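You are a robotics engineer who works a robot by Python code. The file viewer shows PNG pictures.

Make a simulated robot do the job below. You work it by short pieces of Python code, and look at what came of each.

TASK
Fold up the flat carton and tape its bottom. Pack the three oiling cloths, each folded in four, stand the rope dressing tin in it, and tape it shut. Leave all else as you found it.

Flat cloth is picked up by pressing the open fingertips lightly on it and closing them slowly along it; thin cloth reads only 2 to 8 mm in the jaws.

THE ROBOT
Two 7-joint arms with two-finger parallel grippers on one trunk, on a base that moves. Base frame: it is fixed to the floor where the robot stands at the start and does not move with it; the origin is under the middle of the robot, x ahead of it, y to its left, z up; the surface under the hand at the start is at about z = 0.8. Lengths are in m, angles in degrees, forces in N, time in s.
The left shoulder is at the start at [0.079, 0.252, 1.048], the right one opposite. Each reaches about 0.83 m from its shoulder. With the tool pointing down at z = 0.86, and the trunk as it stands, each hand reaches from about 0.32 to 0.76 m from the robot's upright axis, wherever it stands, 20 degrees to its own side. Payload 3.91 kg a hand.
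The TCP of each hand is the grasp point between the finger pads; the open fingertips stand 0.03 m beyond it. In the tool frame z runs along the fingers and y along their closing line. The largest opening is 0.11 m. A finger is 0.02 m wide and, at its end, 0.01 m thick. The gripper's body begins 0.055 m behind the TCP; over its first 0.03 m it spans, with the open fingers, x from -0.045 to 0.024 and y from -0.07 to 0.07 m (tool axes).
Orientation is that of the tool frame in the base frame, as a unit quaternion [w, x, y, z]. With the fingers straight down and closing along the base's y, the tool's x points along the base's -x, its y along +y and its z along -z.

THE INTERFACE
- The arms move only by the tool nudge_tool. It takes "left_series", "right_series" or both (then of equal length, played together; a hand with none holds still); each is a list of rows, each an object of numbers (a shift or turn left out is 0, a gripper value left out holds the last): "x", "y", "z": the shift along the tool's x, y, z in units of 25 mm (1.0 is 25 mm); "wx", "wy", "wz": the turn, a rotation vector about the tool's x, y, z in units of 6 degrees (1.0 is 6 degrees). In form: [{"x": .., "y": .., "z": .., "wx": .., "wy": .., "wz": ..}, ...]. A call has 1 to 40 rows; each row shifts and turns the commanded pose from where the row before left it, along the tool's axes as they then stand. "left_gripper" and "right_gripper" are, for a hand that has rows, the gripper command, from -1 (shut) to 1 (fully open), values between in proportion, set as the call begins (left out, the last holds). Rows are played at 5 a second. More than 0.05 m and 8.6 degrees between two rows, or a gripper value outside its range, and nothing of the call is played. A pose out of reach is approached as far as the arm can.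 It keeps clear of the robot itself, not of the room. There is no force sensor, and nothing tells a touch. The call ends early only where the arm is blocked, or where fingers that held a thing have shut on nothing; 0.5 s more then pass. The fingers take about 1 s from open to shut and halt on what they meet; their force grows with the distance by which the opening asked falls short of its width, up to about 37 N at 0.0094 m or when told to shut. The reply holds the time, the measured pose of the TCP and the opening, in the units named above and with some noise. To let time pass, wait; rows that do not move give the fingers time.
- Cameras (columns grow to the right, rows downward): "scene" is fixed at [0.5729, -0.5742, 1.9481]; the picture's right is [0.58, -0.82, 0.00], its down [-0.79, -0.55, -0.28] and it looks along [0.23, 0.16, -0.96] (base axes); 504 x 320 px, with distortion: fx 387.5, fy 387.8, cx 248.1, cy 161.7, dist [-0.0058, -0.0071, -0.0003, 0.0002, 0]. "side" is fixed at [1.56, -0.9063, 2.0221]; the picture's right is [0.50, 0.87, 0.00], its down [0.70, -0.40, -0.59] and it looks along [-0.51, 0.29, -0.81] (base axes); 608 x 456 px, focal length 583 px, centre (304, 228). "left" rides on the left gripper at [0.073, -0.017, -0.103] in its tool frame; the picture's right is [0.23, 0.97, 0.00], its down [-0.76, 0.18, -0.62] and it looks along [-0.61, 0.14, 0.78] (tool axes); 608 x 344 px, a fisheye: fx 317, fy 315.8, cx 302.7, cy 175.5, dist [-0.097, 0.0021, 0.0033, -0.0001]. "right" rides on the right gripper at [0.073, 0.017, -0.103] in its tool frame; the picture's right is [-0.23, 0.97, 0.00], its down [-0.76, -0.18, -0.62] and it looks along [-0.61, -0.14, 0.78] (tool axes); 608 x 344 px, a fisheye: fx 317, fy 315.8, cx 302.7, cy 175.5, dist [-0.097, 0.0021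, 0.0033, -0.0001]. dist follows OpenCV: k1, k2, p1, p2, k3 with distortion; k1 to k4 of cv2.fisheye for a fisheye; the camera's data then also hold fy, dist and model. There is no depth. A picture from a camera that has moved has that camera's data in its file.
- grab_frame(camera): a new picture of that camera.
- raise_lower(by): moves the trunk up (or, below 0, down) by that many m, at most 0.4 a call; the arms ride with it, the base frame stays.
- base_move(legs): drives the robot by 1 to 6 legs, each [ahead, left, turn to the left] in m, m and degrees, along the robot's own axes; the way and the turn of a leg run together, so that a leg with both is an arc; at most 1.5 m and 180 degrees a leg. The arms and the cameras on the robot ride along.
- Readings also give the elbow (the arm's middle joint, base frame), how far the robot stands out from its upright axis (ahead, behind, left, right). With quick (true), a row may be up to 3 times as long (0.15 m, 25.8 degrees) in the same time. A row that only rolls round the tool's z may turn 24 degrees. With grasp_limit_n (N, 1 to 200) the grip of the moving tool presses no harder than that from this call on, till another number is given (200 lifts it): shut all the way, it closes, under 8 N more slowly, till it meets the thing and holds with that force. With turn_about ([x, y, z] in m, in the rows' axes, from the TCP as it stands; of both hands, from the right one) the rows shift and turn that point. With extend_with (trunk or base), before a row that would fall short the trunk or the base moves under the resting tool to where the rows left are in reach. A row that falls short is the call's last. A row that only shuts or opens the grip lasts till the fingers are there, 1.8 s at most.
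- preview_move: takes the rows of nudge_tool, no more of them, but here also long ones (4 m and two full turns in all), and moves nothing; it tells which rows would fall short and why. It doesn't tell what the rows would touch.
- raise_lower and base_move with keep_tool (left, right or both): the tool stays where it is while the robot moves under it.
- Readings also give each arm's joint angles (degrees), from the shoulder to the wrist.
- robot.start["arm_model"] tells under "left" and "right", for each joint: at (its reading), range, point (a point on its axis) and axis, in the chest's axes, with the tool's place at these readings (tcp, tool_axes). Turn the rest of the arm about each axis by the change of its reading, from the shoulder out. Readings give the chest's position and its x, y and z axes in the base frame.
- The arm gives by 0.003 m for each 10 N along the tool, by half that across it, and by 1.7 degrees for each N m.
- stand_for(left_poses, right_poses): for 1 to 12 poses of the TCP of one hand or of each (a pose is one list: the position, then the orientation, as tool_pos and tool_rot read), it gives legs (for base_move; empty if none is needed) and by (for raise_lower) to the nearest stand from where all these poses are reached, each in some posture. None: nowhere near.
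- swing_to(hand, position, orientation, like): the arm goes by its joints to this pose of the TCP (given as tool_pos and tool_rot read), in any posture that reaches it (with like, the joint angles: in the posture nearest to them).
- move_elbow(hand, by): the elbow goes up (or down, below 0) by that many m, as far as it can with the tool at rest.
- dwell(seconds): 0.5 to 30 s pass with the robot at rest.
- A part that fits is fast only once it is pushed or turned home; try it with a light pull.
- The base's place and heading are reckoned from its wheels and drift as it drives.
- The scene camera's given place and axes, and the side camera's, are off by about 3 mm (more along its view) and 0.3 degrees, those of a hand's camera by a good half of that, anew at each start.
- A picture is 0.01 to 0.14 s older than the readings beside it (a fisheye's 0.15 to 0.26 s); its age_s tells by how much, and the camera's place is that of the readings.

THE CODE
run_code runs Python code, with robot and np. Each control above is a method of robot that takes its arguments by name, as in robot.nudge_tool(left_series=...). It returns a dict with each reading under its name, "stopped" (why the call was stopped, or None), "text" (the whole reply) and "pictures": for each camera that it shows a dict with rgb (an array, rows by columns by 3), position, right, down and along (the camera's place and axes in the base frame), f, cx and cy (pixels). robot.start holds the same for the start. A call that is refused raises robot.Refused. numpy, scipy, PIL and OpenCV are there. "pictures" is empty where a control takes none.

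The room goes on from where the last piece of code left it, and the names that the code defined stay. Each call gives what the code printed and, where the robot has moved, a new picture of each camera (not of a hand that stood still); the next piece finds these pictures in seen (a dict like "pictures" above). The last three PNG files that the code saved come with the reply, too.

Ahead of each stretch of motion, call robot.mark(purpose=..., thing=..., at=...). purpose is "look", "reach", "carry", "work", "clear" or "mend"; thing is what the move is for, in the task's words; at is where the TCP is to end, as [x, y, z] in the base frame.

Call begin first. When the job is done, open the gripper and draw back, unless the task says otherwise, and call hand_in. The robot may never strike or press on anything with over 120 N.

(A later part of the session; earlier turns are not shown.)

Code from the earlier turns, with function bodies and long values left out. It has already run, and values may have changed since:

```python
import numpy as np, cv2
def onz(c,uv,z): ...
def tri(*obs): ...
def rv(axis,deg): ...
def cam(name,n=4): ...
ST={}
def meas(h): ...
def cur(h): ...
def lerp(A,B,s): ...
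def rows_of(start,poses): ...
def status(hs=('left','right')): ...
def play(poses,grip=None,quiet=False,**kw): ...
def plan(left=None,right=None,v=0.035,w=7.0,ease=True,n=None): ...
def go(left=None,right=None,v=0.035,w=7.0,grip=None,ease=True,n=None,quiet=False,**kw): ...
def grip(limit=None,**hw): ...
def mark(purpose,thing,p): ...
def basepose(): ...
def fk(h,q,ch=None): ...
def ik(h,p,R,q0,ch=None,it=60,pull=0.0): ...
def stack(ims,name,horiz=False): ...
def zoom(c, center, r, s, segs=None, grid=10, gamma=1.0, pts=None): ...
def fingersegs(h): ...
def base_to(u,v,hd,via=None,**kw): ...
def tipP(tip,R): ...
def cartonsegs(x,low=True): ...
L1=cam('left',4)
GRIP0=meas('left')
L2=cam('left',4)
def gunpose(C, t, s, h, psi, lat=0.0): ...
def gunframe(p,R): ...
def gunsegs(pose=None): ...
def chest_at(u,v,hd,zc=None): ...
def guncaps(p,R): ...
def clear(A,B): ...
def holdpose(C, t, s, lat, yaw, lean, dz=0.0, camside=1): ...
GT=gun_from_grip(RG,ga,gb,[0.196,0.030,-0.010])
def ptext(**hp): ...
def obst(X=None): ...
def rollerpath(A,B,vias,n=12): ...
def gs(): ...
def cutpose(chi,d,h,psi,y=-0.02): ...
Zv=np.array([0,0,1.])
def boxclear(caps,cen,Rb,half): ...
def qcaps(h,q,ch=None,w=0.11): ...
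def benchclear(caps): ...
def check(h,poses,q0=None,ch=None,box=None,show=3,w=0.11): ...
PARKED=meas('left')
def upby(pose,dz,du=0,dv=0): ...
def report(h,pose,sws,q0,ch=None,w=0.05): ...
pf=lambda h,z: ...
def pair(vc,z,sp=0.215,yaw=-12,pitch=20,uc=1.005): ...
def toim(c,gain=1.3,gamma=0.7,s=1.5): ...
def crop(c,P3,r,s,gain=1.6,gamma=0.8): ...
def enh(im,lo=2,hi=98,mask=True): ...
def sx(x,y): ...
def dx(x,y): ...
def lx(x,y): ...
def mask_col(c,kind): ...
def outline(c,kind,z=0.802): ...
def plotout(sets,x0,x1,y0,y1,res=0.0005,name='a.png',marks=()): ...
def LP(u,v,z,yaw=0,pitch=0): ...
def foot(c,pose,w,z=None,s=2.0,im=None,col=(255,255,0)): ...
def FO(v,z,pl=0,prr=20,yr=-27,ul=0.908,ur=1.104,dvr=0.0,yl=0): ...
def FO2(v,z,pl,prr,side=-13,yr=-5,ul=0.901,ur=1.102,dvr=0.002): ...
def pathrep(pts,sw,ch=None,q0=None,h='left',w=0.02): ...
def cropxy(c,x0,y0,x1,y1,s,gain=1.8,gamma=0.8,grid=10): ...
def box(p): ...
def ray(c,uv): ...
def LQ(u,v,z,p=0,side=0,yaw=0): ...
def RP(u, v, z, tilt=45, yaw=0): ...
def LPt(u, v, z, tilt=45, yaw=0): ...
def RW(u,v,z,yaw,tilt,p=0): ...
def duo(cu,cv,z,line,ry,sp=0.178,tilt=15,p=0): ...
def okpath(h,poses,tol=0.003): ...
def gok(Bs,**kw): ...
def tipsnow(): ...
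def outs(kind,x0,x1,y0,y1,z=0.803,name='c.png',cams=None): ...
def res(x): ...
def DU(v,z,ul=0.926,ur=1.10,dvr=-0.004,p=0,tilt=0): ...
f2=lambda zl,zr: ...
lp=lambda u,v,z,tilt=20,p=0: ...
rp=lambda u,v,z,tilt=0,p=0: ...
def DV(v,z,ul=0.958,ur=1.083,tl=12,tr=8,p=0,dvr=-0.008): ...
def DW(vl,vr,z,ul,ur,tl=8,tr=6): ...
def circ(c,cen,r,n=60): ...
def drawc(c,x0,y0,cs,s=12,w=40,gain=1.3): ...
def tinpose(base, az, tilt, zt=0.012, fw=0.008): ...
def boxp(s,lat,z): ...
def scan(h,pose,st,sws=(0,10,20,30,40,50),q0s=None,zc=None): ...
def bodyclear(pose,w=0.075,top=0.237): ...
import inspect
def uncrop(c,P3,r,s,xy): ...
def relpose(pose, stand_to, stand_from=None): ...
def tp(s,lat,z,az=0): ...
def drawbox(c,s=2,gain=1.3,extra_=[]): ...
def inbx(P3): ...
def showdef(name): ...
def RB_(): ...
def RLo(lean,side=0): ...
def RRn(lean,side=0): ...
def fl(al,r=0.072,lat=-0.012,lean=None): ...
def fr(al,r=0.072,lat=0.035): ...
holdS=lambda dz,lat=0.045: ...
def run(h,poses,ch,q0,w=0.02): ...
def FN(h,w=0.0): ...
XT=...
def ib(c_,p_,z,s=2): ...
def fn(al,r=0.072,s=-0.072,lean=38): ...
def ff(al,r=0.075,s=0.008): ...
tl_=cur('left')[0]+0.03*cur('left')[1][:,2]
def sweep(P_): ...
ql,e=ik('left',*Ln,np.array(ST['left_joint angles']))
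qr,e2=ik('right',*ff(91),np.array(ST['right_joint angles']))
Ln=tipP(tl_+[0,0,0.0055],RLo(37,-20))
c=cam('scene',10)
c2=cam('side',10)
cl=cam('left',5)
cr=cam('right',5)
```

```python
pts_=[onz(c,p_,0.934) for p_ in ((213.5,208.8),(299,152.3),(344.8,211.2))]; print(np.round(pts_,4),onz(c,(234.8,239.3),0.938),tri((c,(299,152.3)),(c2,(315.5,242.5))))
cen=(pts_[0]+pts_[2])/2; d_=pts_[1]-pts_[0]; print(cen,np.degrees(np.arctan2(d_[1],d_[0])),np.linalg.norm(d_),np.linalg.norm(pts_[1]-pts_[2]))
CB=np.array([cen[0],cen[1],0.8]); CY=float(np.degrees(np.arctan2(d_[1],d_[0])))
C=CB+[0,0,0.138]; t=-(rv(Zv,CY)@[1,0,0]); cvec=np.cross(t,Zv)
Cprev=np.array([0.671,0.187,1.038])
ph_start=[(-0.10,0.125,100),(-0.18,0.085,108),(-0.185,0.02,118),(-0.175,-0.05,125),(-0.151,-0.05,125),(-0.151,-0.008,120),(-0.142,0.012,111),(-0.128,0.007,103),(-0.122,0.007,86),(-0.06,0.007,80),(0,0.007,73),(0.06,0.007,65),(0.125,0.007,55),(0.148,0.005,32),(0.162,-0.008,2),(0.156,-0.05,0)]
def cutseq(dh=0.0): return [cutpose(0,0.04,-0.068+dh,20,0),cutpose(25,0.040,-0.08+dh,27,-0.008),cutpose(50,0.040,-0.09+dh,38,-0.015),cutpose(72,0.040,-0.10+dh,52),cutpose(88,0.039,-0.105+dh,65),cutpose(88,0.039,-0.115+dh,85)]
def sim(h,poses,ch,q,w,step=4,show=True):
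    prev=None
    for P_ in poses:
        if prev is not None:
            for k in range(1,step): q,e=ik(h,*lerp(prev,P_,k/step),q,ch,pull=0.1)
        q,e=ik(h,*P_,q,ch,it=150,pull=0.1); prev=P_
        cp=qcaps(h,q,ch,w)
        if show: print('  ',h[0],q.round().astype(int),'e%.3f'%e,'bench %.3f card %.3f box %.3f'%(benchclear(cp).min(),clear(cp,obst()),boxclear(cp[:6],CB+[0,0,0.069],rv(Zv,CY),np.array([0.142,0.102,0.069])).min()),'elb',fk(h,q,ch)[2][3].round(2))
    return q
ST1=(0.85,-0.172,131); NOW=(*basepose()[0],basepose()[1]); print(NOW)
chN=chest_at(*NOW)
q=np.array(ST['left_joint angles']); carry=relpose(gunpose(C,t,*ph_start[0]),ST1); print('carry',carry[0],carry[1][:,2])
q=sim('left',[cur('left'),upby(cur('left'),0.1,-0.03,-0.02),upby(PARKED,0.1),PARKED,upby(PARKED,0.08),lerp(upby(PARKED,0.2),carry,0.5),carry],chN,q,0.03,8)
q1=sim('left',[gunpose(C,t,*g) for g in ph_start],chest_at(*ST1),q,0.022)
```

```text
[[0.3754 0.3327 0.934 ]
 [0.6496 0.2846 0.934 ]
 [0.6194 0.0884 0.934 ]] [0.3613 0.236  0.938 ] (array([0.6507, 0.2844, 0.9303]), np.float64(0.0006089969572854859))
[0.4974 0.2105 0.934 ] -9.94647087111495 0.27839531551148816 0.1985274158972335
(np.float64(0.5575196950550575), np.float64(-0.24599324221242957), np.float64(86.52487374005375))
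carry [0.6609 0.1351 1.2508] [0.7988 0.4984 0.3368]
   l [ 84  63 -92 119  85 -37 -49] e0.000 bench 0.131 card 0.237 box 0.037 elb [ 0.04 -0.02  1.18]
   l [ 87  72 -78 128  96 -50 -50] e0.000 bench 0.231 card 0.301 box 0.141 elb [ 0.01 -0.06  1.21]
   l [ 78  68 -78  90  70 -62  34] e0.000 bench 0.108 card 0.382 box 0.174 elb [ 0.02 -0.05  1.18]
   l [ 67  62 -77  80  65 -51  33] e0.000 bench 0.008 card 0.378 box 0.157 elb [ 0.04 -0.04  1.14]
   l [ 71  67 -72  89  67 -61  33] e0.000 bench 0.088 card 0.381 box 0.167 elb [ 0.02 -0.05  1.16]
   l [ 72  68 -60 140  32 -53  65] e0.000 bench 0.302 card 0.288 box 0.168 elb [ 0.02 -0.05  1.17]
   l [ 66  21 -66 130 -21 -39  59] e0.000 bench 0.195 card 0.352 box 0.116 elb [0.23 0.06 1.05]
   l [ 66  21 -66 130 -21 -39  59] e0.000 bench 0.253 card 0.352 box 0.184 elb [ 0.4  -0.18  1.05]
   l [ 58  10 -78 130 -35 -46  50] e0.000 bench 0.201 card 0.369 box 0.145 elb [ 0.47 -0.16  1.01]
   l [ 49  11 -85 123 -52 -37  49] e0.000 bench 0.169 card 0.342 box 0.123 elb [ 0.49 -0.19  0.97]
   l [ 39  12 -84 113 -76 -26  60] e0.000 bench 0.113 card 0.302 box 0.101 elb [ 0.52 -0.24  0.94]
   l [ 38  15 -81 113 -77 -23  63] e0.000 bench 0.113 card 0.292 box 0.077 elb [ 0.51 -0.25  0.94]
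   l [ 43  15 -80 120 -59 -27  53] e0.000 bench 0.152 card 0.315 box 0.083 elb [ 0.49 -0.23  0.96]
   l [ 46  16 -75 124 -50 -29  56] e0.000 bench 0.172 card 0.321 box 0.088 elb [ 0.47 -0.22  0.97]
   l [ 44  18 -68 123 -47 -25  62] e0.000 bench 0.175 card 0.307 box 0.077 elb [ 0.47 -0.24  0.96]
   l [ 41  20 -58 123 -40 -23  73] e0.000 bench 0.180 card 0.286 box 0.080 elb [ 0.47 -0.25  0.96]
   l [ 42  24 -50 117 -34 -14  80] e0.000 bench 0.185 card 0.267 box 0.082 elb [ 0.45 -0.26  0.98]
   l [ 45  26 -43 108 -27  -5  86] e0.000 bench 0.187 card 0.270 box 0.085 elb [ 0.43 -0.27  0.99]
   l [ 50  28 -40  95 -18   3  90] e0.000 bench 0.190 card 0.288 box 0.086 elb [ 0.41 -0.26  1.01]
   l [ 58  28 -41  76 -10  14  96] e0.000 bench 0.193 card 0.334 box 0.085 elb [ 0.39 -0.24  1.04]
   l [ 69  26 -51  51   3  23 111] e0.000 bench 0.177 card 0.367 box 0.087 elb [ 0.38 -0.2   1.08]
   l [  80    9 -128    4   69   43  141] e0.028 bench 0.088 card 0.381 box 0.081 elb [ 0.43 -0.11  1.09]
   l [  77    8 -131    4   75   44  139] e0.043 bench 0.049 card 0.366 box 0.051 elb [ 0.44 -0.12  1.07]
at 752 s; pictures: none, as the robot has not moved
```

```python
H1=lambda dz:holdpose(C,t,0.035,-0.007,38,45,dz)
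H2=lambda dz,s=-0.015:holdpose(C,t,s,0.068,0,38,dz)
GP=[gunpose(C,t,*g) for g in ph_start]
qcar=np.array([66,21,-66,130,-21,-39,59.])
def evalst(st,zc):
    ch=chest_at(*st,zc); q=qcar.copy(); prev=None; Q_=[];E_=[];B_=[];M_=[]
    qr1,e1=ik('right',*H1(0),np.array([90,30,-85,80,70,-80,120.]),ch,it=200,pull=0.1); qr2,e2=ik('right',*H2(0),qr1,ch,it=200,pull=0.1)
    c1=qcaps('right',qr1,ch,0.11); c2_=qcaps('right',qr2,ch,0.11)
    for i,P_ in enumerate(GP):
        if prev is not None: q,e=ik('left',*lerp(prev,P_,0.5),q,ch,pull=0.1)
        q,e=ik('left',*P_,q,ch,it=120,pull=0.1); prev=P_; cp=qcaps('left',q,ch,0.022)
        Q_.append(q.copy());E_.append(e);B_.append(benchclear(cp).min())
        if i in (3,5,7,8,9,10,11): M_.append(clear(c1 if i<=7 else c2_,cp+guncaps(*P_)))
    Q_=np.array(Q_)
    print(st,zc,'Le %.3f q4 %d..%d q2min %d bench %.3f'%(max(E_),Q_[:,3].min(),Q_[:,3].max(),Q_[:,1].min(),min(B_)),'mutual',np.round(M_,3),'| Re %.3f %.3f'%(e1,e2),qr1.round().astype(int),qr2.round().astype(int),'card %.3f %.3f'%(clear(c1,obst()),clear(c2_,obst())))
for zc in (1.2405,1.18,1.14):
    for st in [(0.85,-0.172,131),(0.81,-0.17,128),(0.78,-0.18,124)]:
        evalst(st,zc)
```

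```text
(0.85, -0.172, 131) 1.2405 Le 0.041 q4 4..130 q2min 8 bench 0.048 mutual [0.036 0.048 0.025 0.045 0.032 0.031 0.032] | Re 0.000 0.000 [ 86  19 -84  71 109 -52 -53] [  90    6  -83   32  115  -92 -105] card 0.107 0.013
(0.81, -0.17, 128) 1.2405 Le 0.003 q4 5..133 q2min 4 bench 0.028 mutual [0.03  0.039 0.027 0.047 0.032 0.031 0.032] | Re 0.000 0.000 [ 86  22 -86  78 109 -51 -52] [  90   12  -84   46  116  -90 -101] card 0.107 0.013
(0.78, -0.18, 124) 1.2405 Le 0.000 q4 42..133 q2min 1 bench 0.026 mutual [0.018 0.027 0.02  0.046 0.032 0.031 0.032] | Re 0.000 0.000 [ 85  21 -86  78 110 -53 -55] [  90   10  -85   44  116  -92 -104] card 0.107 0.013
(0.85, -0.172, 131) 1.18 Le 0.000 q4 19..135 q2min 5 bench 0.026 mutual [0.024 0.058 0.028 0.047 0.032 0.031 0.032] | Re 0.000 0.000 [ 97  23 -83  81 107 -54 -44] [101  14 -81  51 117 -92 -93] card 0.107 0.013
(0.81, -0.17, 128) 1.18 Le 0.000 q4 52..136 q2min 0 bench 0.026 mutual [0.011 0.045 0.03  0.047 0.032 0.031 0.032] | Re 0.000 0.000 [ 97  25 -84  87 107 -54 -43] [100  18 -82  59 117 -91 -91] card 0.107 0.013
(0.78, -0.18, 124) 1.18 Le 0.000 q4 64..136 q2min -4 bench 0.026 mutual [-0.001  0.035  0.023  0.047  0.032  0.031  0.032] | Re 0.000 0.000 [ 96  25 -83  87 108 -56 -46] [101  16 -82  58 118 -93 -94] card 0.107 0.013
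(0.85, -0.172, 131) 1.14 Le 0.000 q4 44..137 q2min 1 bench 0.026 mutual [0.018 0.058 0.03  0.047 0.032 0.031 0.032] | Re 0.000 0.000 [104  24 -80  86 106 -57 -38] [108  17 -79  57 118 -93 -87] card 0.107 0.013
(0.81, -0.17, 128) 1.14 Le 0.000 q4 64..137 q2min -4 bench 0.026 mutual [0.004 0.053 0.031 0.047 0.032 0.031 0.032] | Re 0.000 0.000 [104  27 -81  91 106 -57 -37] [107  20 -80  65 119 -92 -86] card 0.107 0.013
(0.78, -0.18, 124) 1.14 Le 0.000 q4 75..137 q2min -7 bench 0.026 mutual [-0.011  0.044  0.024  0.047  0.032  0.031  0.032] | Re 0.000 0.000 [103  26 -80  91 108 -59 -41] [108  19 -80  64 119 -94 -89] card 0.107 0.013
at 752 s; pictures: none, as the robot has not moved
```

```python
ST1=(0.80,-0.175,126.5); ch=chest_at(*ST1,1.2405)
for lean in (38,30,25,20):
  for s in (-0.015,0.01):
    P_=holdpose(C,t,s,0.066,0,lean,0); qr,e=ik('right',*P_,np.array([90,12,-84,46,116,-90,-101.]),ch,it=200,pull=0.1); cp=qcaps('right',qr,ch,0.11)
    print(lean,s,qr.round().astype(int),'%.3f'%e,'card',[round(float(clear([k],obst())),3) for k in cp[1:6]],'gun',round(float(min(clear(cp,guncaps(*g)+qcaps('left',ik('left',*g,qcar,ch,it=150,pull=0.1)[0],ch,0.022)[3:]) for g in GP[7:13])),3))
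H2=lambda dz,s=-0.015:holdpose(C,t,s,0.066,0,26,dz)
evalst(ST1,1.2405)
for st in [(0.57,-0.20,98),(0.55,-0.19,98),(0.53,-0.19,95),(0.56,-0.17,100)]:
    ch=chest_at(*st,1.2405); print(st)
    qr=sim('right',[H2(0)],ch,np.array([90,12,-84,46,116,-90,-101.]),0.11)
    q=sim('left',[GP[-1]]+cutseq(0.005),ch,np.array([70,25,-60,60,20,35,120.]),0.022)
```

```text
38 -0.015 [  90   11  -84   45  116  -90 -102] 0.000 card [0.157, 0.095, 0.035, 0.079, 0.015] gun 0.029
38 0.01 [  91    2  -85   28  117  -94 -109] 0.000 card [0.164, 0.096, 0.034, 0.079, 0.014] gun 0.022
30 -0.015 [ 92  13 -87  53 111 -86 -96] 0.000 card [0.169, 0.112, 0.065, 0.094, 0.033] gun 0.014
30 0.01 [  92    6  -87   41  111  -88 -101] 0.000 card [0.171, 0.11, 0.064, 0.094, 0.031] gun 0.014
25 -0.015 [ 93  14 -89  58 107 -84 -92] 0.000 card [0.176, 0.123, 0.083, 0.104, 0.044] gun 0.004
25 0.01 [ 94   8 -89  47 108 -86 -96] 0.000 card [0.178, 0.12, 0.083, 0.104, 0.042] gun 0.004
20 -0.015 [ 95  14 -91  62 104 -82 -88] 0.000 card [0.184, 0.134, 0.102, 0.114, 0.056] gun -0.005
20 0.01 [ 95   9 -91  52 105 -84 -92] 0.000 card [0.185, 0.131, 0.101, 0.114, 0.055] gun -0.005
(0.8, -0.175, 126.5) 1.2405 Le 0.000 q4 26..133 q2min 3 bench 0.026 mutual [0.025 0.035 0.024 0.045 0.012 0.006 0.008] | Re 0.000 0.000 [ 86  22 -86  77 109 -52 -54] [ 93  14 -89  57 109 -84 -93] card 0.107 0.042
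(0.57, -0.2, 98)
   r [  95    8  -94   59  110  -91 -112] e0.000 bench 0.141 card 0.042 box 0.070 elb [0.79 0.19 1.19]
   l [  7  12   5 102  17  -7  86] e0.000 bench 0.026 card 0.378 box 0.082 elb [ 0.25 -0.23  0.91]
   l [  8  16   5 106  11  -5  77] e0.000 bench 0.069 card 0.388 box 0.092 elb [ 0.22 -0.23  0.92]
   l [ 26  44 -26  90  21  16  89] e0.000 bench 0.083 card 0.375 box 0.114 elb [ 0.09 -0.16  1.  ]
   l [ 50  48 -55  75   9  42 103] e0.000 bench 0.099 card 0.308 box 0.118 elb [ 0.07 -0.08  1.05]
   l [ 60  42 -63  64   0  66 103] e0.000 bench 0.107 card 0.265 box 0.113 elb [ 0.09 -0.04  1.07]
   l [ 64  38 -65  59  -5  85  97] e0.000 bench 0.111 card 0.262 box 0.108 elb [ 0.1  -0.01  1.07]
   l [ 57  45 -62  71  -6  88  77] e0.000 bench 0.100 card 0.311 box 0.109 elb [ 0.08 -0.06  1.06]
(0.55, -0.19, 98)
   r [  95   13  -93   66  109  -90 -110] e0.000 bench 0.141 card 0.042 box 0.070 elb [0.79 0.2  1.19]
   l [  5   9   5 105  15  -8  85] e0.000 bench 0.026 card 0.378 box 0.082 elb [ 0.24 -0.23  0.91]
   l [  6  13   5 109   8  -6  77] e0.000 bench 0.068 card 0.388 box 0.092 elb [ 0.22 -0.23  0.91]
   l [ 22  42 -23  94  19  13  87] e0.000 bench 0.083 card 0.375 box 0.114 elb [ 0.08 -0.16  0.99]
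   l [ 48  48 -53  80  10  38 101] e0.000 bench 0.099 card 0.308 box 0.118 elb [ 0.05 -0.08  1.05]
   l [ 58  43 -62  70   0  62 102] e0.000 bench 0.107 card 0.265 box 0.113 elb [ 0.07 -0.04  1.06]
   l [ 62  39 -65  65  -5  81  97] e0.000 bench 0.111 card 0.262 box 0.108 elb [ 0.08 -0.01  1.06]
   l [ 55  46 -61  76  -7  84  77] e0.000 bench 0.100 card 0.311 box 0.109 elb [ 0.06 -0.05  1.06]
(0.53, -0.19, 95)
   r [  95   11  -94   65  109  -91 -112] e0.000 bench 0.141 card 0.042 box 0.070 elb [0.79 0.19 1.19]
   l [  2   6   8 109  13  -8  84] e0.000 bench 0.026 card 0.378 box 0.082 elb [ 0.24 -0.23  0.91]
   l [  2  10   8 113   6  -6  76] e0.000 bench 0.067 card 0.388 box 0.092 elb [ 0.22 -0.23  0.91]
   l [ 16  40 -16  99  18  10  86] e0.000 bench 0.083 card 0.375 box 0.114 elb [ 0.07 -0.16  0.98]
   l [ 42  50 -47  85  11  34  99] e0.000 bench 0.099 card 0.308 box 0.118 elb [ 0.03 -0.08  1.04]
   l [ 54  46 -59  76   0  58 101] e0.000 bench 0.107 card 0.265 box 0.113 elb [ 0.04 -0.03  1.06]
   l [ 58  42 -62  71  -6  76  96] e0.000 bench 0.111 card 0.262 box 0.108 elb [ 0.06 -0.01  1.06]
   l [ 50  48 -57  82  -7  80  76] e0.000 bench 0.100 card 0.311 box 0.109 elb [ 0.03 -0.05  1.05]
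(0.56, -0.17, 100)
   r [  94   16  -92   74  108  -89 -104] e0.000 bench 0.141 card 0.042 box 0.070 elb [0.81 0.23 1.18]
   l [  3  11   4 106  16  -7  86] e0.000 bench 0.026 card 0.378 box 0.082 elb [ 0.24 -0.23  0.91]
   l [  4  15   4 110  10  -5  78] e0.000 bench 0.069 card 0.388 box 0.092 elb [ 0.22 -0.23  0.91]
   l [ 22  43 -24  95  20  14  88] e0.000 bench 0.083 card 0.375 box 0.114 elb [ 0.08 -0.16  0.99]
   l [ 48  48 -54  81   9  39 102] e0.000 bench 0.099 card 0.308 box 0.118 elb [ 0.05 -0.08  1.05]
   l [ 58  43 -63  72  -1  62 102] e0.000 bench 0.107 card 0.265 box 0.113 elb [ 0.07 -0.04  1.06]
   l [ 62  40 -65  67  -6  81  97] e0.000 bench 0.111 card 0.262 box 0.108 elb [ 0.08 -0.01  1.06]
   l [ 55  46 -62  78  -7  85  77] e0.000 bench 0.100 card 0.311 box 0.109 elb [ 0.06 -0.06  1.06]
at 752 s; pictures: none, as the robot has not moved
```

```python
H2=lambda dz,s=-0.015:holdpose(C,t,s,0.066,0,31,dz)
p,R=cur('left'); hov=(PARKED[0]-0.075*PARKED[1][:,2],PARKED[1])
w1=(p+[0,-0.005,0.04],R); w2=(p+[-0.02,-0.025,0.085],R)
w3=(np.array([0.25,0.20,1.04]),lerp(w2,hov,0.5)[1])
pr=cur('right')
pa=plan(left=[w1,w2,w3,hov],right=[upby(pr,-0.002),upby(pr,-0.004),upby(pr,-0.004),upby(pr,-0.004)],v=0.03,w=7)
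txt=robot.preview_move(left_series=rows_of(cur('left'),pa['left']))['text']; print(txt,len(pa['left']))
check('left',pa['left'],show=4,w=0.07)
if 'every row' in txt:
    mark('reach','tape gun',PARKED[0])
    ok=play({h:pa[h][:4] for h in pa},quiet=True) and play({h:pa[h][4:] for h in pa},grip={'left':0.07})
    cl=cam('left',4); c=cam('scene',4)
    zoom(cl,(304,140),(300,140),2.0,gunsegs(PARKED)+fingersegs('left'),20,0.8).save('a.png')
    zoom(c,gunframe(*PARKED)[0]+[0,0.12,0],(60,45),8,gunsegs(PARKED),10,0.8).save('b.png')
```

```text
every row is in reach 20
l 0 [ 85.  64. -92. 120.  86. -39. -48.] card 0.229 bench 0.139  
l 4 [ 88.  74. -84. 129.  90. -47. -40.] card 0.290 bench 0.209  
l 8 [ 86.  81. -81. 128.  82. -49. -15.] card 0.336 bench 0.210  
l 12 [ 82.  82. -79. 122.  74. -53.   8.] card 0.365 bench 0.187  
l 16 [ 76.  77. -80. 107.  67. -55.  28.] card 0.381 bench 0.121  
l 19 [ 73.  71. -79.  94.  67. -57.  37.] card 0.388 bench 0.079  
left p [0.1147 0.2735 0.9088] z [-0.024  0.339 -0.94 ] x [ 0.078 -0.937 -0.34 ] err mm [0.6 1.2 1.1] deg 0.3 w 0.0699 q [85.4, 71.1, -94.4, 93.6, 69.9, -53.4, 38.7] elb [ 0.01 -0.06  1.2 ]
right p [0.5127 0.2218 0.9689] z [ 0.03   0.206 -0.978] x [-0.114 -0.971 -0.208] err mm [ 1.6 -0.3  4.4] deg 0.4 w 0.1094 q [89.4, -0.5, -88.3, 80.3, 64.7, -88.6, 83.8] elb [0.8  0.08 1.16]
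at 757 s; pictures: scene, left, side, a.png, b.png
```

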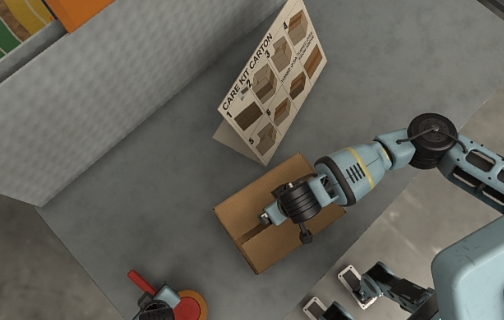

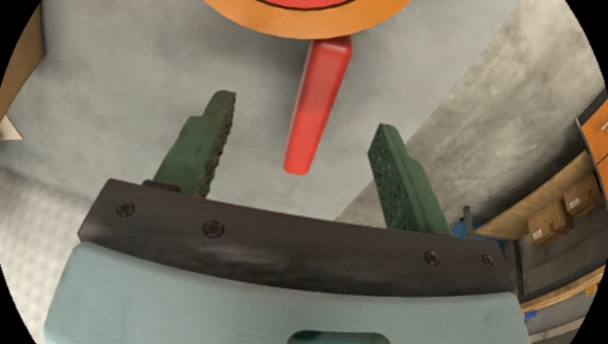

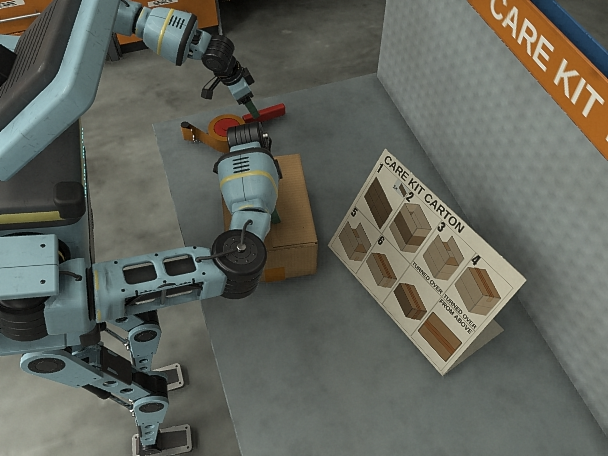

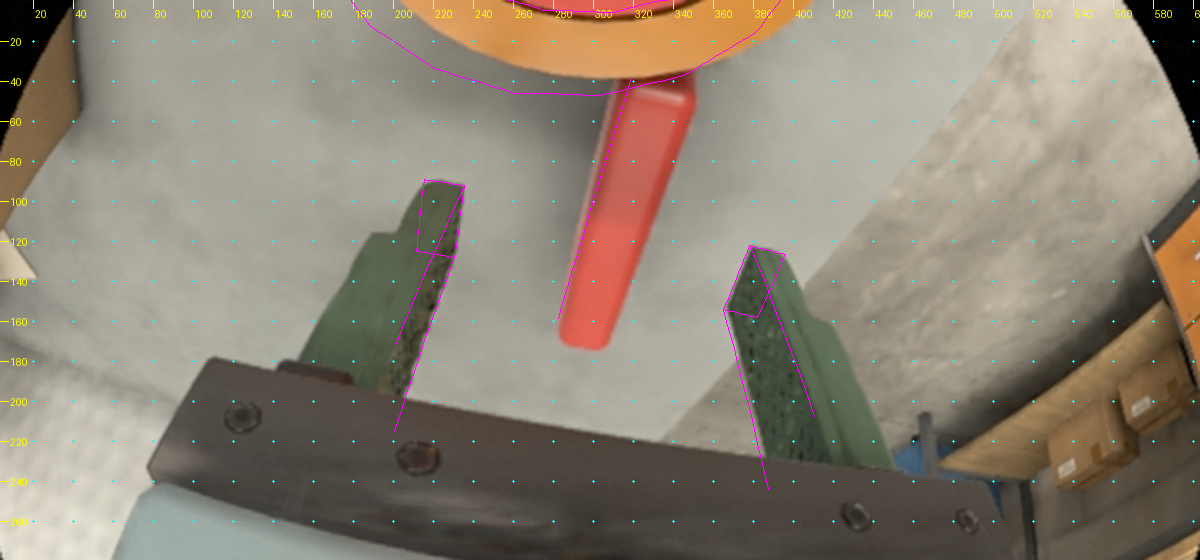

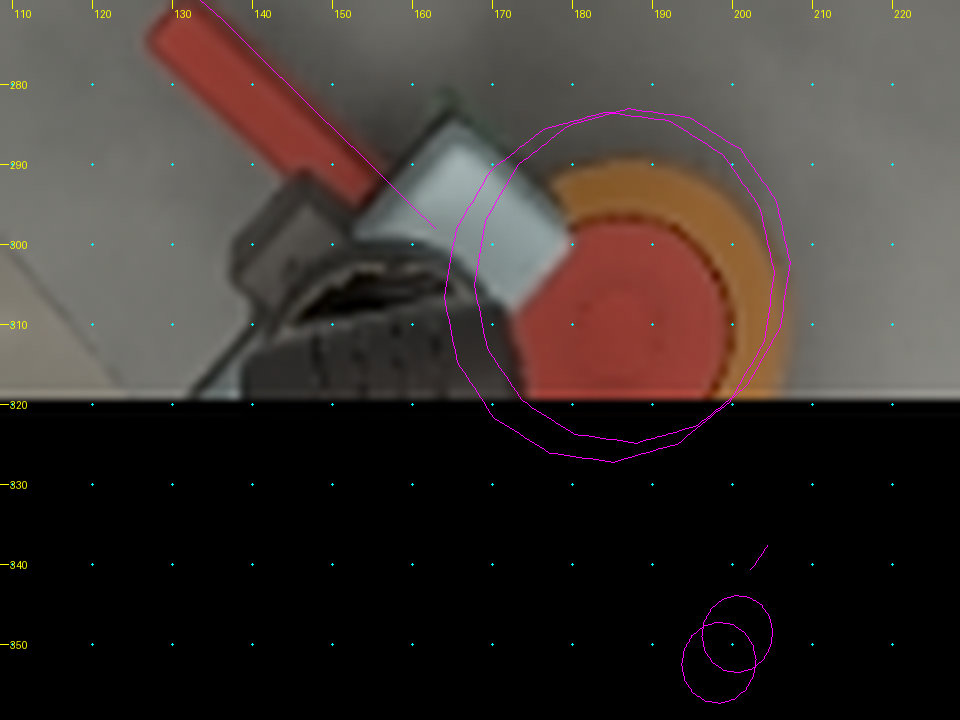

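```python
print(type(L1),type(L2),GRIP0[0], L1['position'])
stack([zoom(L1,(304,110),(150,110),3.0,None,10,0.8),zoom(cl,(304,110),(150,110),3.0,None,10,0.8)],'a.png',True)
o0,G0=gunframe(*GRIP0); print(o0,G0)
```

```text
<class 'dict'> <class 'dict'> [0.37   0.5541 0.8391] [0.4177 0.4603 0.911 ]
[0.3993 0.358  0.8286] [[-0.2959  0.9552 -0.0024]
 [ 0.9552  0.2959  0.0024]
 [ 0.003  -0.0016 -1.    ]]
at 757 s; pictures: a.png
```

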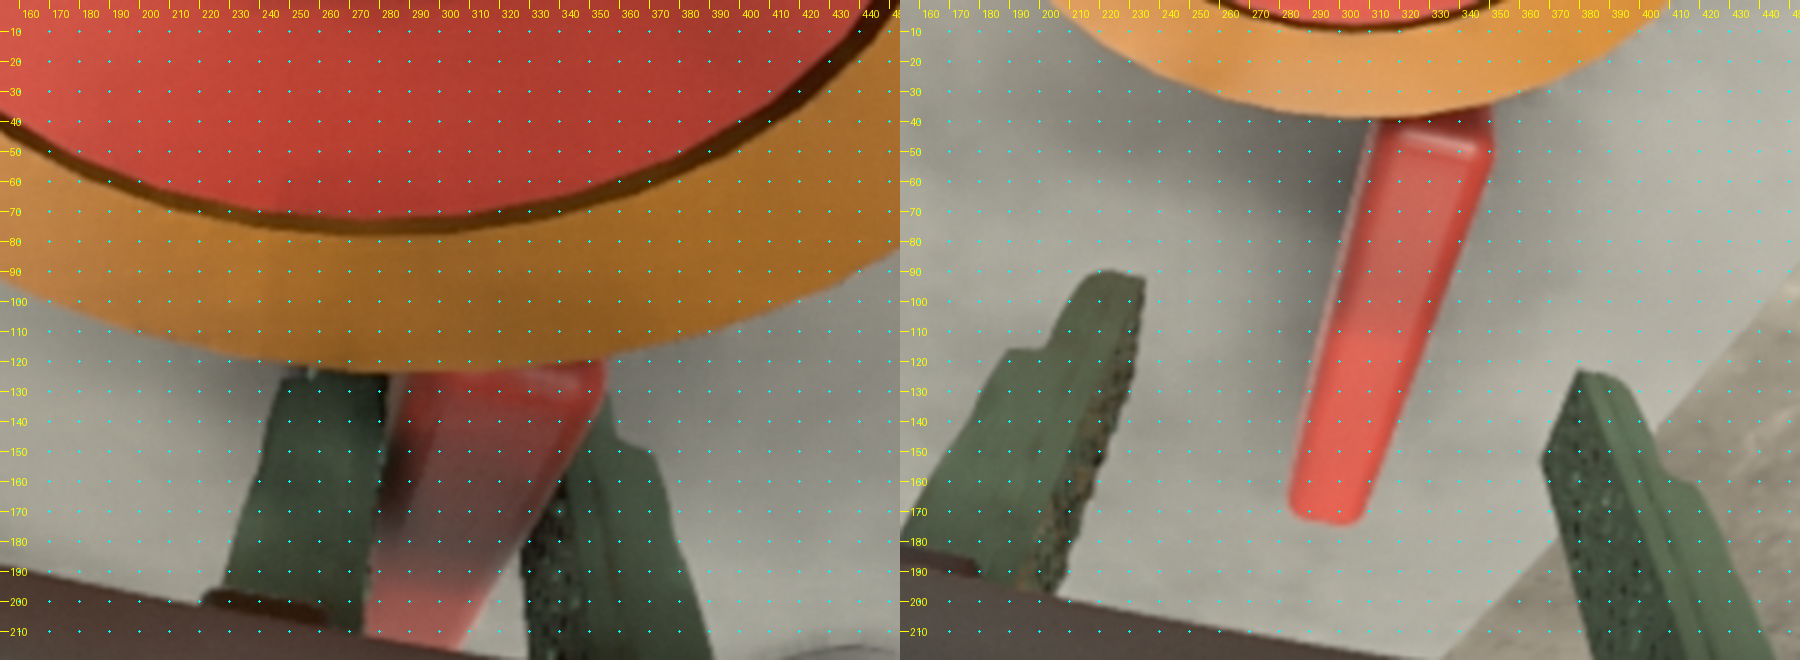

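```python
def fitc(P2):
    Am=np.c_[2*P2,np.ones(len(P2))]; sol=np.linalg.lstsq(Am,(P2**2).sum(1),rcond=None)[0]; return sol[:2],np.sqrt(sol[2]+sol[0]**2+sol[1]**2)
def rim(c_,xs,y0,y1):
    # lower edge of the orange face, column by column
    rgb=np.asarray(c_['rgb'],float); o=(rgb[...,0]-rgb[...,2]>55)&(rgb[...,1]-rgb[...,2]>25); out=[]
    for x in xs:
        ys=np.where(o[y0:y1,x])[0]
        if len(ys)>2: out.append((x,y0+ys.max()+0.5))
    return np.array(out)
def ring(c_,xs,y0,y1):
    rgb=np.asarray(c_['rgb'],float)[...,0]; out=[]
    for x in xs:
        j=rgb[y0:y1,x].argmin()
        if 0<j<y1-y0-1 and rgb[y0+j,x]<0.75*np.median(rgb[y0:y1,x]): out.append((x,y0+j))
    return np.array(out)
oP,GP_=gunframe(*PARKED)
for nm,c_,r1,r2,(o_,G_) in (('first',L1,rim(L1,range(120,500,6),0,140),ring(L1,range(170,420,6),10,90),(o0,G0)),('now',cl,rim(cl,range(212,400,4),0,50),ring(cl,range(262,350,3),0,16),(oP,GP_))):
    for z in (0.850,0.854,0.858):
        res_=[]
        for r_ in (r1,r2):
            ce,ra=fitc(np.array([onz(c_,p_,z)[:2] for p_ in r_])); res_.append(((G_.T@(np.r_[ce,z]-o_))[:2].round(4),round(ra,4)))
        print(nm,z,res_)
zz=lambda X,Y,off:(153.5+(X-off)/3,-0.5+Y/3)
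for nm,c_,(o_,G_),pp in (('first',L1,(o0,G0),[zz(*p_,0) for p_ in ((575,383),(605,385),(462,648),(388,385),(362,632))]),('now',cl,(oP,GP_),[zz(*p_,900) for p_ in ((1472,148),(1494,158),(1362,512),(1372,125),(1288,500),(1325,523))])):
    print(nm,[(G_.T@(onz(c_,p_,0.842)-o_))[:2].round(4) for p_ in pp])
```

```text
first 0.85 [(array([0.1051, 0.0575]), np.float64(0.06)), (array([0.1062, 0.0573]), np.float64(0.0403))]
first 0.854 [(array([0.1042, 0.0568]), np.float64(0.0561)), (array([0.1053, 0.0566]), np.float64(0.0376))]
first 0.858 [(array([0.1034, 0.0562]), np.float64(0.0522)), (array([0.1044, 0.056 ]), np.float64(0.035))]
now 0.85 [(array([0.099 , 0.0523]), np.float64(0.0557)), (array([0.0986, 0.0524]), np.float64(0.0381))]
now 0.854 [(array([0.098 , 0.0522]), np.float64(0.054)), (array([0.0977, 0.0523]), np.float64(0.0369))]
now 0.858 [(array([0.0971, 0.052 ]), np.float64(0.0523)), (array([0.0967, 0.0521]), np.float64(0.0357))]
first [array([0.1681, 0.0222]), array([0.1673, 0.0189]), array([0.2411, 0.0181]), array([0.1749, 0.0421]), array([0.2413, 0.0359])]
now [array([0.1585, 0.0174]), array([0.1594, 0.0131]), array([0.2797, 0.0097]), array([0.1587, 0.0354]), array([0.2805, 0.0299]), array([0.2885, 0.0182])]
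at 757 s; pictures: none, as the robot has not moved
```

```python
pg=PARKED[0]+GP_@np.array([-0.0075,-0.006,0]); pg[2]=0.8388
Gg=(pg,rv(Zv,0.5)@PARKED[1]); print(pg)
mark('reach','tape gun',pg)
go(left=[(pg-0.035*Gg[1][:,2],Gg[1]),Gg],v=0.018)
grip(200,left=0.0)
L3=cam('left',4); GRIP1=meas('left'); o1,G1=gunframe(*GRIP1)
for z in (0.857,):
    for r_ in (rim(L3,range(120,500,6),0,140),ring(L3,range(170,420,6),10,90)):
        ce,ra=fitc(np.array([onz(L3,p_,z)[:2] for p_ in r_])); print((G1.T@(np.r_[ce,z]-o1))[:2].round(4),round(ra,4))
stack([zoom(L1,(304,110),(150,110),3.0,None,10,0.8),zoom(L3,(304,110),(150,110),3.0,None,10,0.8)],'a.png',True)
```

```text
[0.1067 0.2897 0.8388]
left p [0.107  0.2907 0.8403] z [-0.029  0.342 -0.939] x [ 0.085 -0.936 -0.343] err mm [0.3 1.  1.5] deg 0.3 w 0.0699 q [80.1, 63.8, -97.8, 81.2, 70.2, -44.0, 37.0] elb [ 0.03 -0.03  1.17]
left p [0.1077 0.2907 0.8404] z [-0.035  0.344 -0.938] x [ 0.083 -0.935 -0.345] err mm [1.  1.  1.6] deg 0.5 w 0.0217 q [80.2, 63.7, -97.8, 81.5, 69.4, -44.3, 37.7] elb [ 0.03 -0.03  1.17]
[0.1029 0.0557] 0.0522
[0.1033 0.0558] 0.0354
at 760 s; pictures: scene, left, side, a.png
```

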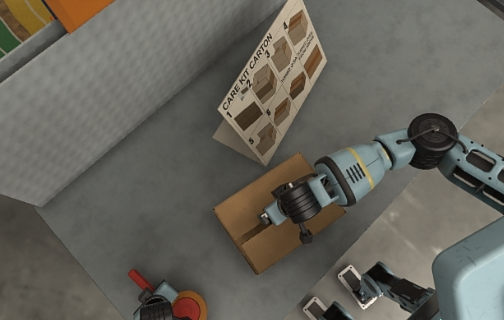

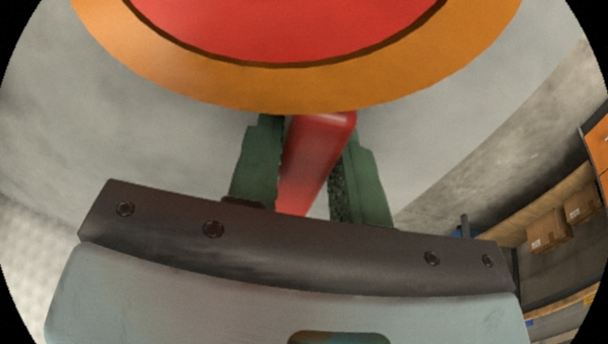

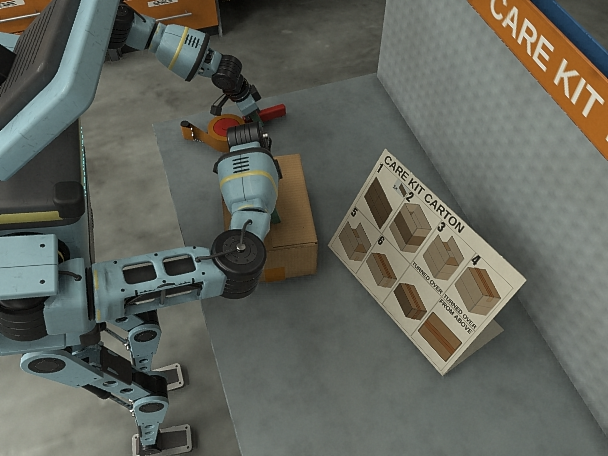

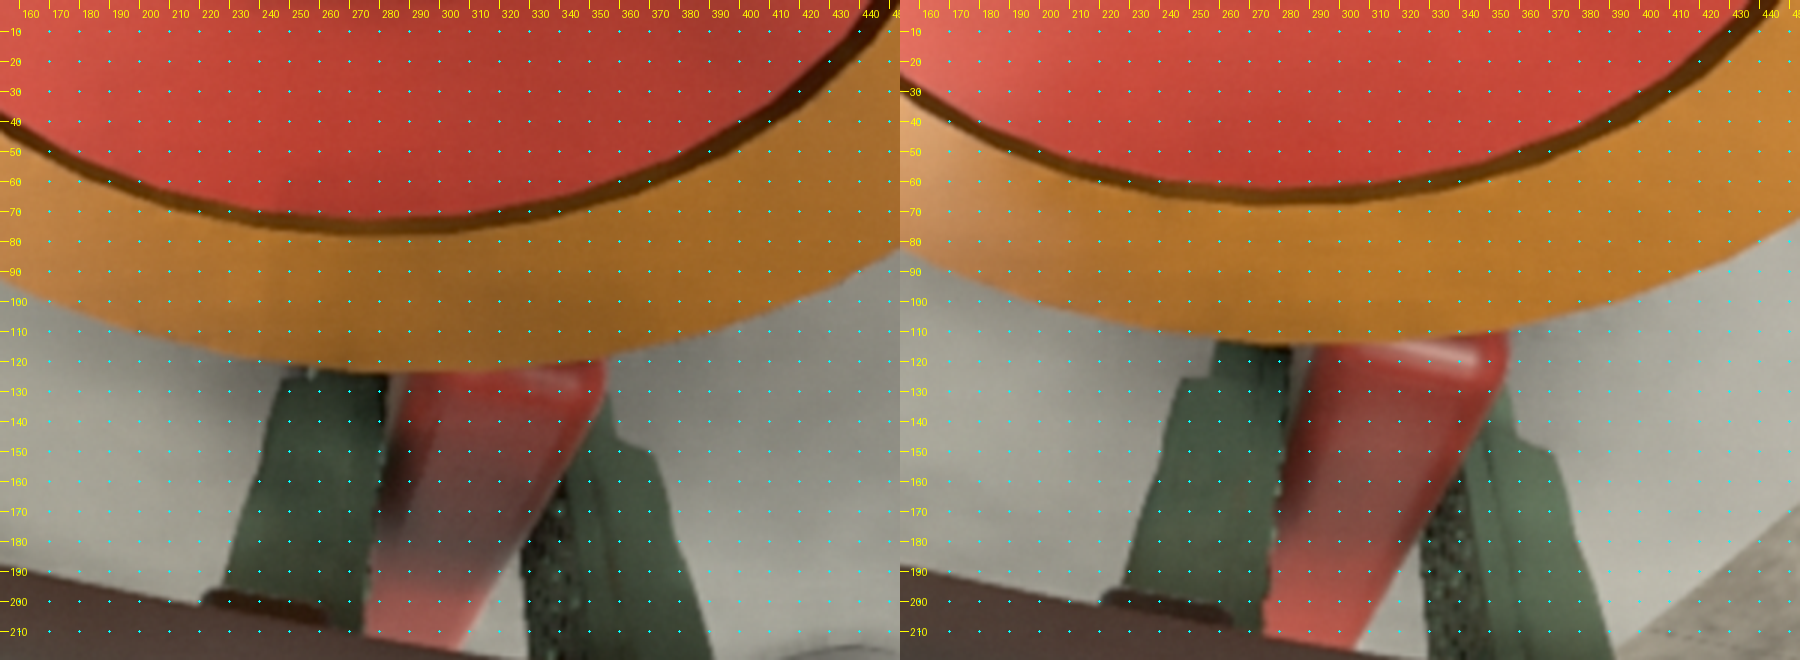

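```python
GT['p']=np.array([0.197,0.03,-0.0113])
GP=[gunpose(C,t,*g) for g in ph_start]
XT.update(u=CB[0],v=CB[1],yaw=CY,skew=0,zt=0.932,aR=88,aL=88,aN=48,aF=48)
def obs2(): return obst()+[(a,b,0.003) for a,b in cartonsegs(XT,False)]
ST1=(0.80,-0.175,126.5)
carry=relpose(gunpose(C,t,-0.10,0.125,100),ST1); rh=relpose(holdpose(C,t,0.02,0.06,38,45,0.125),ST1)
print(carry[0],gunframe(*carry)[0],rh[0])
lp=[upby(cur('left'),0.05)]
A_=upby(cur('left'),0.11,0.0,0.0)
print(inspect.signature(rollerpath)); print(gunframe(*A_)[0])
rp=rollerpath(A_,carry,[(np.array([0.25,0.15,1.03]),0.35),(np.array([0.45,0.17,1.075]),0.75)],10)
pr=cur('right')
rr=[upby(pr,0.03,0,0.004),upby(pr,0.07,0.003,0.022),upby(pr,0.105,0.01,0.04)]
rr+=[lerp(rr[-1],rh,k) for k in np.linspace(0,1,10)[1:]]
pa=plan(left=[lp[0],A_]+rp,right=rr,v=0.04,w=7)
print(len(pa['left'])); print(ptext(**pa))
ql=np.array(ST['left_joint angles']); qr=np.array(ST['right_joint angles'])
for i,(Pl,Pr) in enumerate(zip(pa['left'],pa['right'])):
    ql,e=ik('left',*Pl,ql,pull=0.1); qr,e2=ik('right',*Pr,qr,pull=0.1)
    a=qcaps('left',ql,None,0.022)+guncaps(*Pl); b=qcaps('right',qr,None,0.11)
    if i%2==0 or i==len(pa['left'])-1: print(i,ql.round().astype(int),qr.round().astype(int),'e%.3f %.3f'%(e,e2),'mutual %.3f  L-obs %.3f R-card %.3f'%(clear(a,b),clear(a,obs2()),clear(b,obst())))
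for k in np.linspace(0,1,6):
    st=tuple(np.array(NOW)*(1-k)+np.array(ST1)*k); ch=chest_at(*st)
    a=qcaps('left',ql,ch,0.022)+guncaps(*fk('left',ql,ch)[:2]); b=qcaps('right',qr,ch,0.11)
    print(np.round(st,2),'L %.3f R %.3f'%(clear(a,obs2()),clear(b,obs2())))
```

```text
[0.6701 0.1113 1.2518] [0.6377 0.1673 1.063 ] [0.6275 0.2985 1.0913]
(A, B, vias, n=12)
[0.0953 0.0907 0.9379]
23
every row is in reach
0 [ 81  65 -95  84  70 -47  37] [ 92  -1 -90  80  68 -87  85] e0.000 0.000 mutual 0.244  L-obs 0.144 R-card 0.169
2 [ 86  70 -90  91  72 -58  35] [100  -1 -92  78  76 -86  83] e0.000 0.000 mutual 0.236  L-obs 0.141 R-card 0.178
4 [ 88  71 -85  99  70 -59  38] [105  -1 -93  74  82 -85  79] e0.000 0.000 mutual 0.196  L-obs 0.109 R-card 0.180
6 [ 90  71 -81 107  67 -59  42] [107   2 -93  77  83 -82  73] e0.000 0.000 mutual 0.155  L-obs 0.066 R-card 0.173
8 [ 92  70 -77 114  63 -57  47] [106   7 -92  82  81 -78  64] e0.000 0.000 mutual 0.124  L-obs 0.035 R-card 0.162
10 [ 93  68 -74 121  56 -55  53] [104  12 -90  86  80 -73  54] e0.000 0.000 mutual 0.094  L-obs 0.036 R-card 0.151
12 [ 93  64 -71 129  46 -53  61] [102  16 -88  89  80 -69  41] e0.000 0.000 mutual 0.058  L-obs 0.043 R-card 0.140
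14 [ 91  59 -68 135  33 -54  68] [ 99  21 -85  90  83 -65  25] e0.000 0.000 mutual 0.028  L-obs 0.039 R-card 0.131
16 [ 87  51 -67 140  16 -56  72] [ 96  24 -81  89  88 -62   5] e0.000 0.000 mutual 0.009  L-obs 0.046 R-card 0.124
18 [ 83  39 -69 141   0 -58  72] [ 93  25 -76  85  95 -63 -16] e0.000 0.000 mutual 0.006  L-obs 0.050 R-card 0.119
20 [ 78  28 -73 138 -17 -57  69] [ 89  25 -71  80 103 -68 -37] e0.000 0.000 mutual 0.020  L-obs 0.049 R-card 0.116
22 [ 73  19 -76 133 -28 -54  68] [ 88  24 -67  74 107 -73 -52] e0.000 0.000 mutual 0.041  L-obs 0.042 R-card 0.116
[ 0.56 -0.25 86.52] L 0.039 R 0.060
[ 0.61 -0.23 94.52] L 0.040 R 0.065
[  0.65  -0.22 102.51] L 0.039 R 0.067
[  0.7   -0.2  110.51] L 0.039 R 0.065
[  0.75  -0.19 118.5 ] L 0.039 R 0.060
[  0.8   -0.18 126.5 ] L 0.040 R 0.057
at 760 s; pictures: scene, side
```

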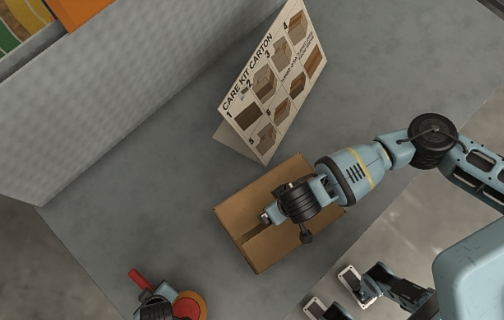

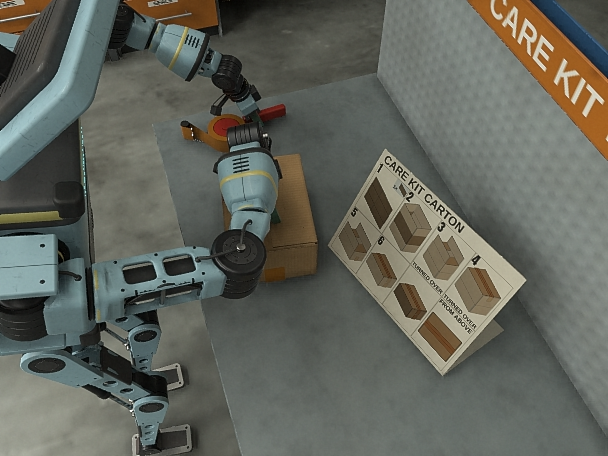

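```python
rh=relpose(holdpose(C,t,0.02,0.075,38,45,0.125),ST1)
rp=rollerpath(A_,carry,[(np.array([0.25,0.145,1.04]),0.33),(np.array([0.45,0.16,1.085]),0.72)],10)
rr=[upby(pr,0.03,0,0.004),upby(pr,0.07,0.003,0.022)]
r3=upby(pr,0.105,0.01,0.04)
rr+=[lerp(r3,rh,k) for k in (0.08,0.24,0.40,0.56,0.70,0.82,0.92,0.97,1,1)]
pa=plan(left=[lp[0],A_]+rp,right=rr,v=0.04,w=7.5)
txt=ptext(**pa); print(len(pa['left']),txt)
ql=np.array(ST['left_joint angles']); qr=np.array(ST['right_joint angles']); M=[]
for i,(Pl,Pr) in enumerate(zip(pa['left'],pa['right'])):
    ql,e=ik('left',*Pl,ql,pull=0.1); qr,e2=ik('right',*Pr,qr,pull=0.1)
    a=qcaps('left',ql,None,0.022)+guncaps(*Pl); b=qcaps('right',qr,None,0.11)
    M.append((clear(a,b),clear(a,obs2()),clear(b,obst()),-ql[3]))
M=np.array(M); print(M.min(0).round(3), M[:,0].round(3))
if 'every row' in txt and M[:,0].min()>0.015 and M[:,1].min()>0.03:
    mark('carry','tape gun',gunpose(C,t,-0.10,0.125,100)[0])
    ok=play(pa)
    c=cam('scene',4); c2=cam('side',4); L4=cam('left',3)
    stack([zoom(c,(300,190),(120,90),4,gunsegs()+cartonsegs(XT,False),10,0.7),zoom(c2,(270,190),(110,110),3.3,gunsegs()+cartonsegs(XT,False),10,0.7)],'a.png',True)
```

```text
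23 every row is in reach
[   0.044    0.037    0.11  -141.136] [0.244 0.24  0.236 0.223 0.206 0.19  0.176 0.166 0.153 0.139 0.129 0.12  0.112 0.105 0.1   0.091 0.082 0.075 0.063 0.053 0.048 0.044 0.048]
left p [0.6708 0.1105 1.2507] z [0.758 0.56  0.333] x [ 0.152  0.345 -0.926] err mm [ 0.7 -0.8 -1.1] deg 0.3 w 0.0217 q [84.5, 20.6, -85.7, 133.4, -30.8, -59.6, 78.9] elb [0.24 0.1  1.14]
right p [0.6404 0.3083 1.091 ] z [-0.709 -0.026 -0.705] x [ 0.705  0.027 -0.709] err mm [ 1.4  0.1 -0.3] deg 0.2 w 0.1094 q [86.0, 23.4, -62.7, 71.4, 104.7, -76.3, -54.1] elb [0.94 0.06 1.16]
at 765 s; pictures: scene, right, left, side, a.png
```

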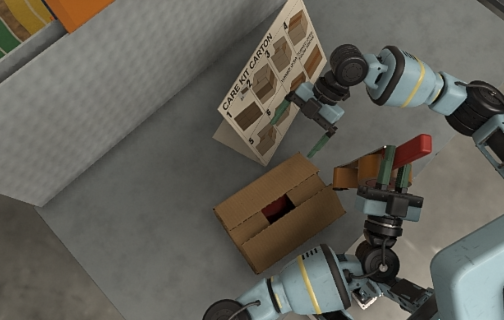

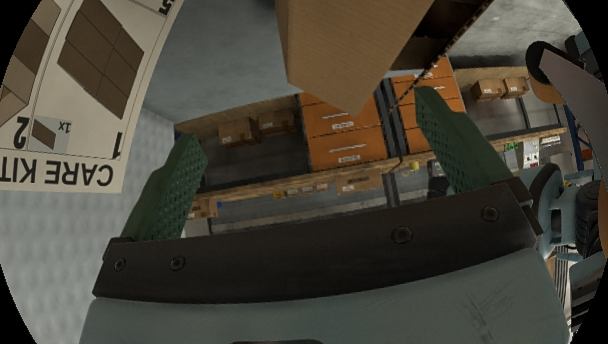

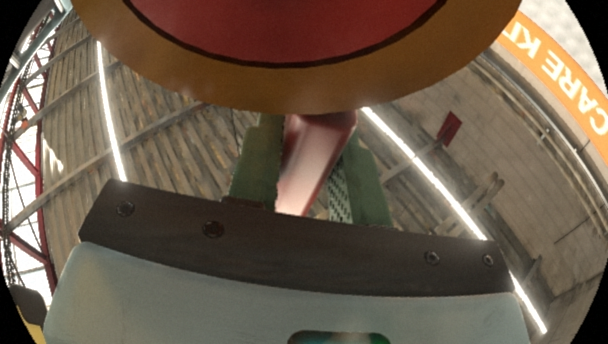

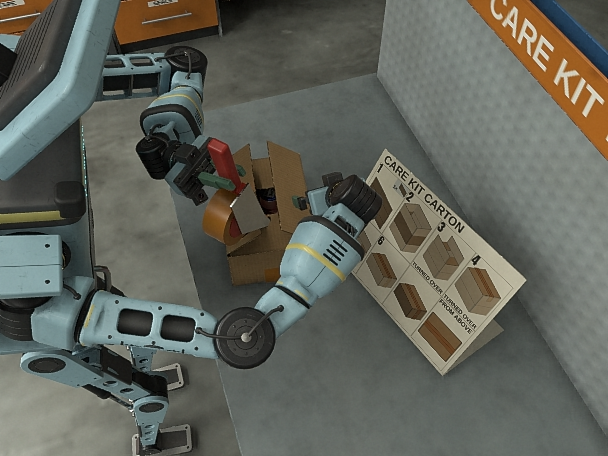

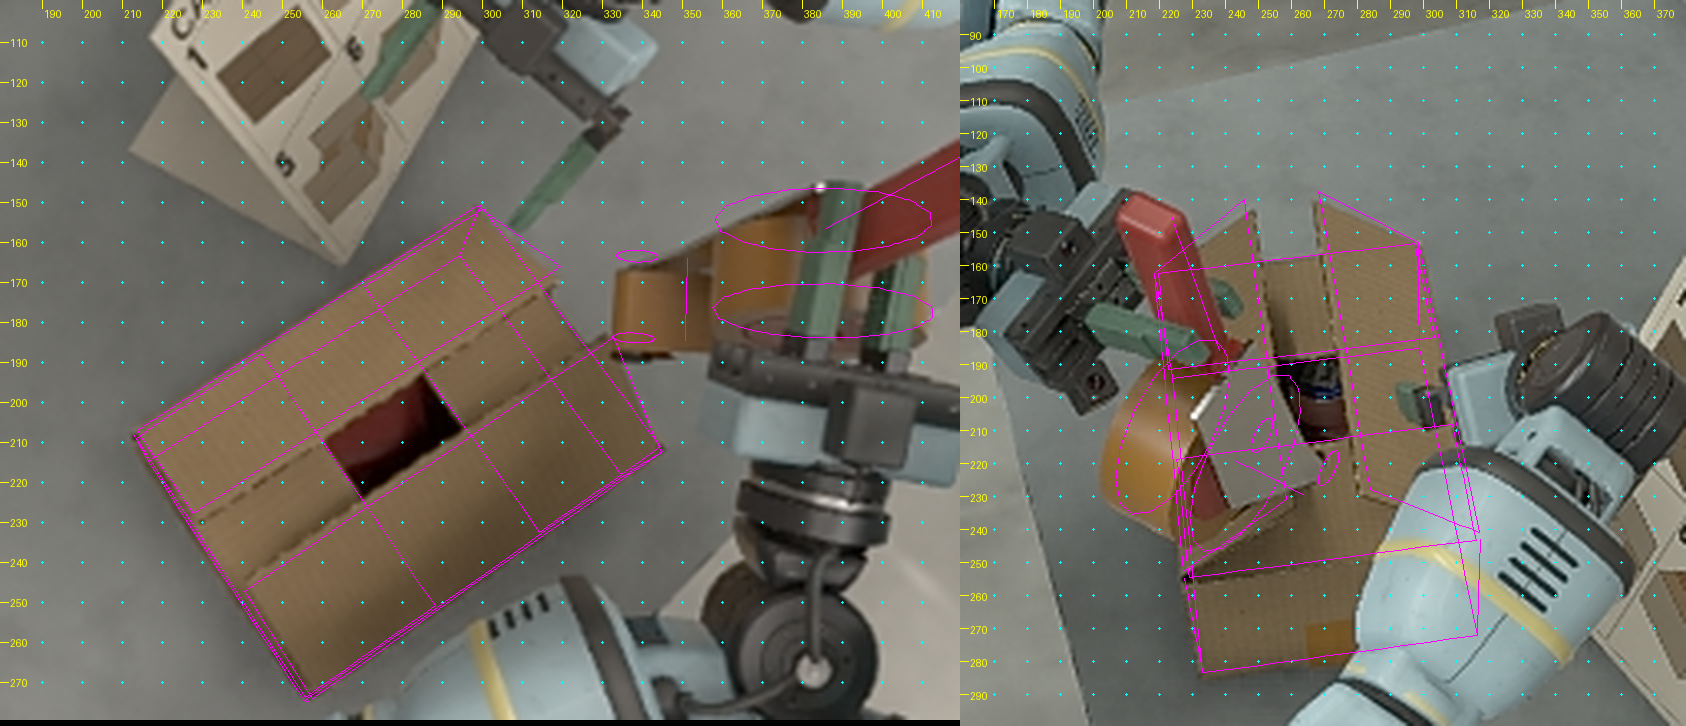

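```python
XT.update(aN=52,aF=52)
mark('carry','tape gun',gunpose(C,t,-0.10,0.125,100)[0])
base_to(*ST1); gs()
c=cam('scene',8); c2=cam('side',8); cr=cam('right',5)
segs=gunsegs()+cartonsegs(XT,False)+fingersegs('right')
stack([zoom(c,(295,185),(100,90),5,segs,10,0.7),zoom(c2,(270,200),(90,100),4.4,segs,10,0.7)],'a.png',True)
zoom(cr,(304,125),(300,125),2.5,segs,20,0.7).save('b.png')
```

```text
base (array([ 0.7905, -0.1825]), np.float64(126.62487374005374)) [0.63, 0.28, 0.41, 0.44]
left p [0.6462 0.1633 1.2511] z [0.216 0.918 0.334] x [-0.108  0.362 -0.926] err mm [0. 0. 0.] deg 0.0 w 0.0217 q [84.6, 20.6, -85.7, 133.4, -30.7, -59.7, 78.9] elb [ 0.32 -0.12  1.14]
right p [0.4948 0.2949 1.0908] z [-0.524 -0.477 -0.705] x [ 0.52   0.476 -0.709] err mm [0. 0. 0.] deg 0.0 w 0.1094 q [86.0, 23.4, -62.7, 71.4, 104.7, -76.3, -54.1] elb [0.88 0.3  1.16]
gun s,h,lat [-0.0902  0.1245 -0.0105] psi 100.2 | err mm [0. 0. 0.] dpsi 0.00 roll -0.2 yaw 0.4 w 0.0217 | right err [0. 0. 0.]
at 768 s; pictures: scene, right, left, side, a.png, b.png
```

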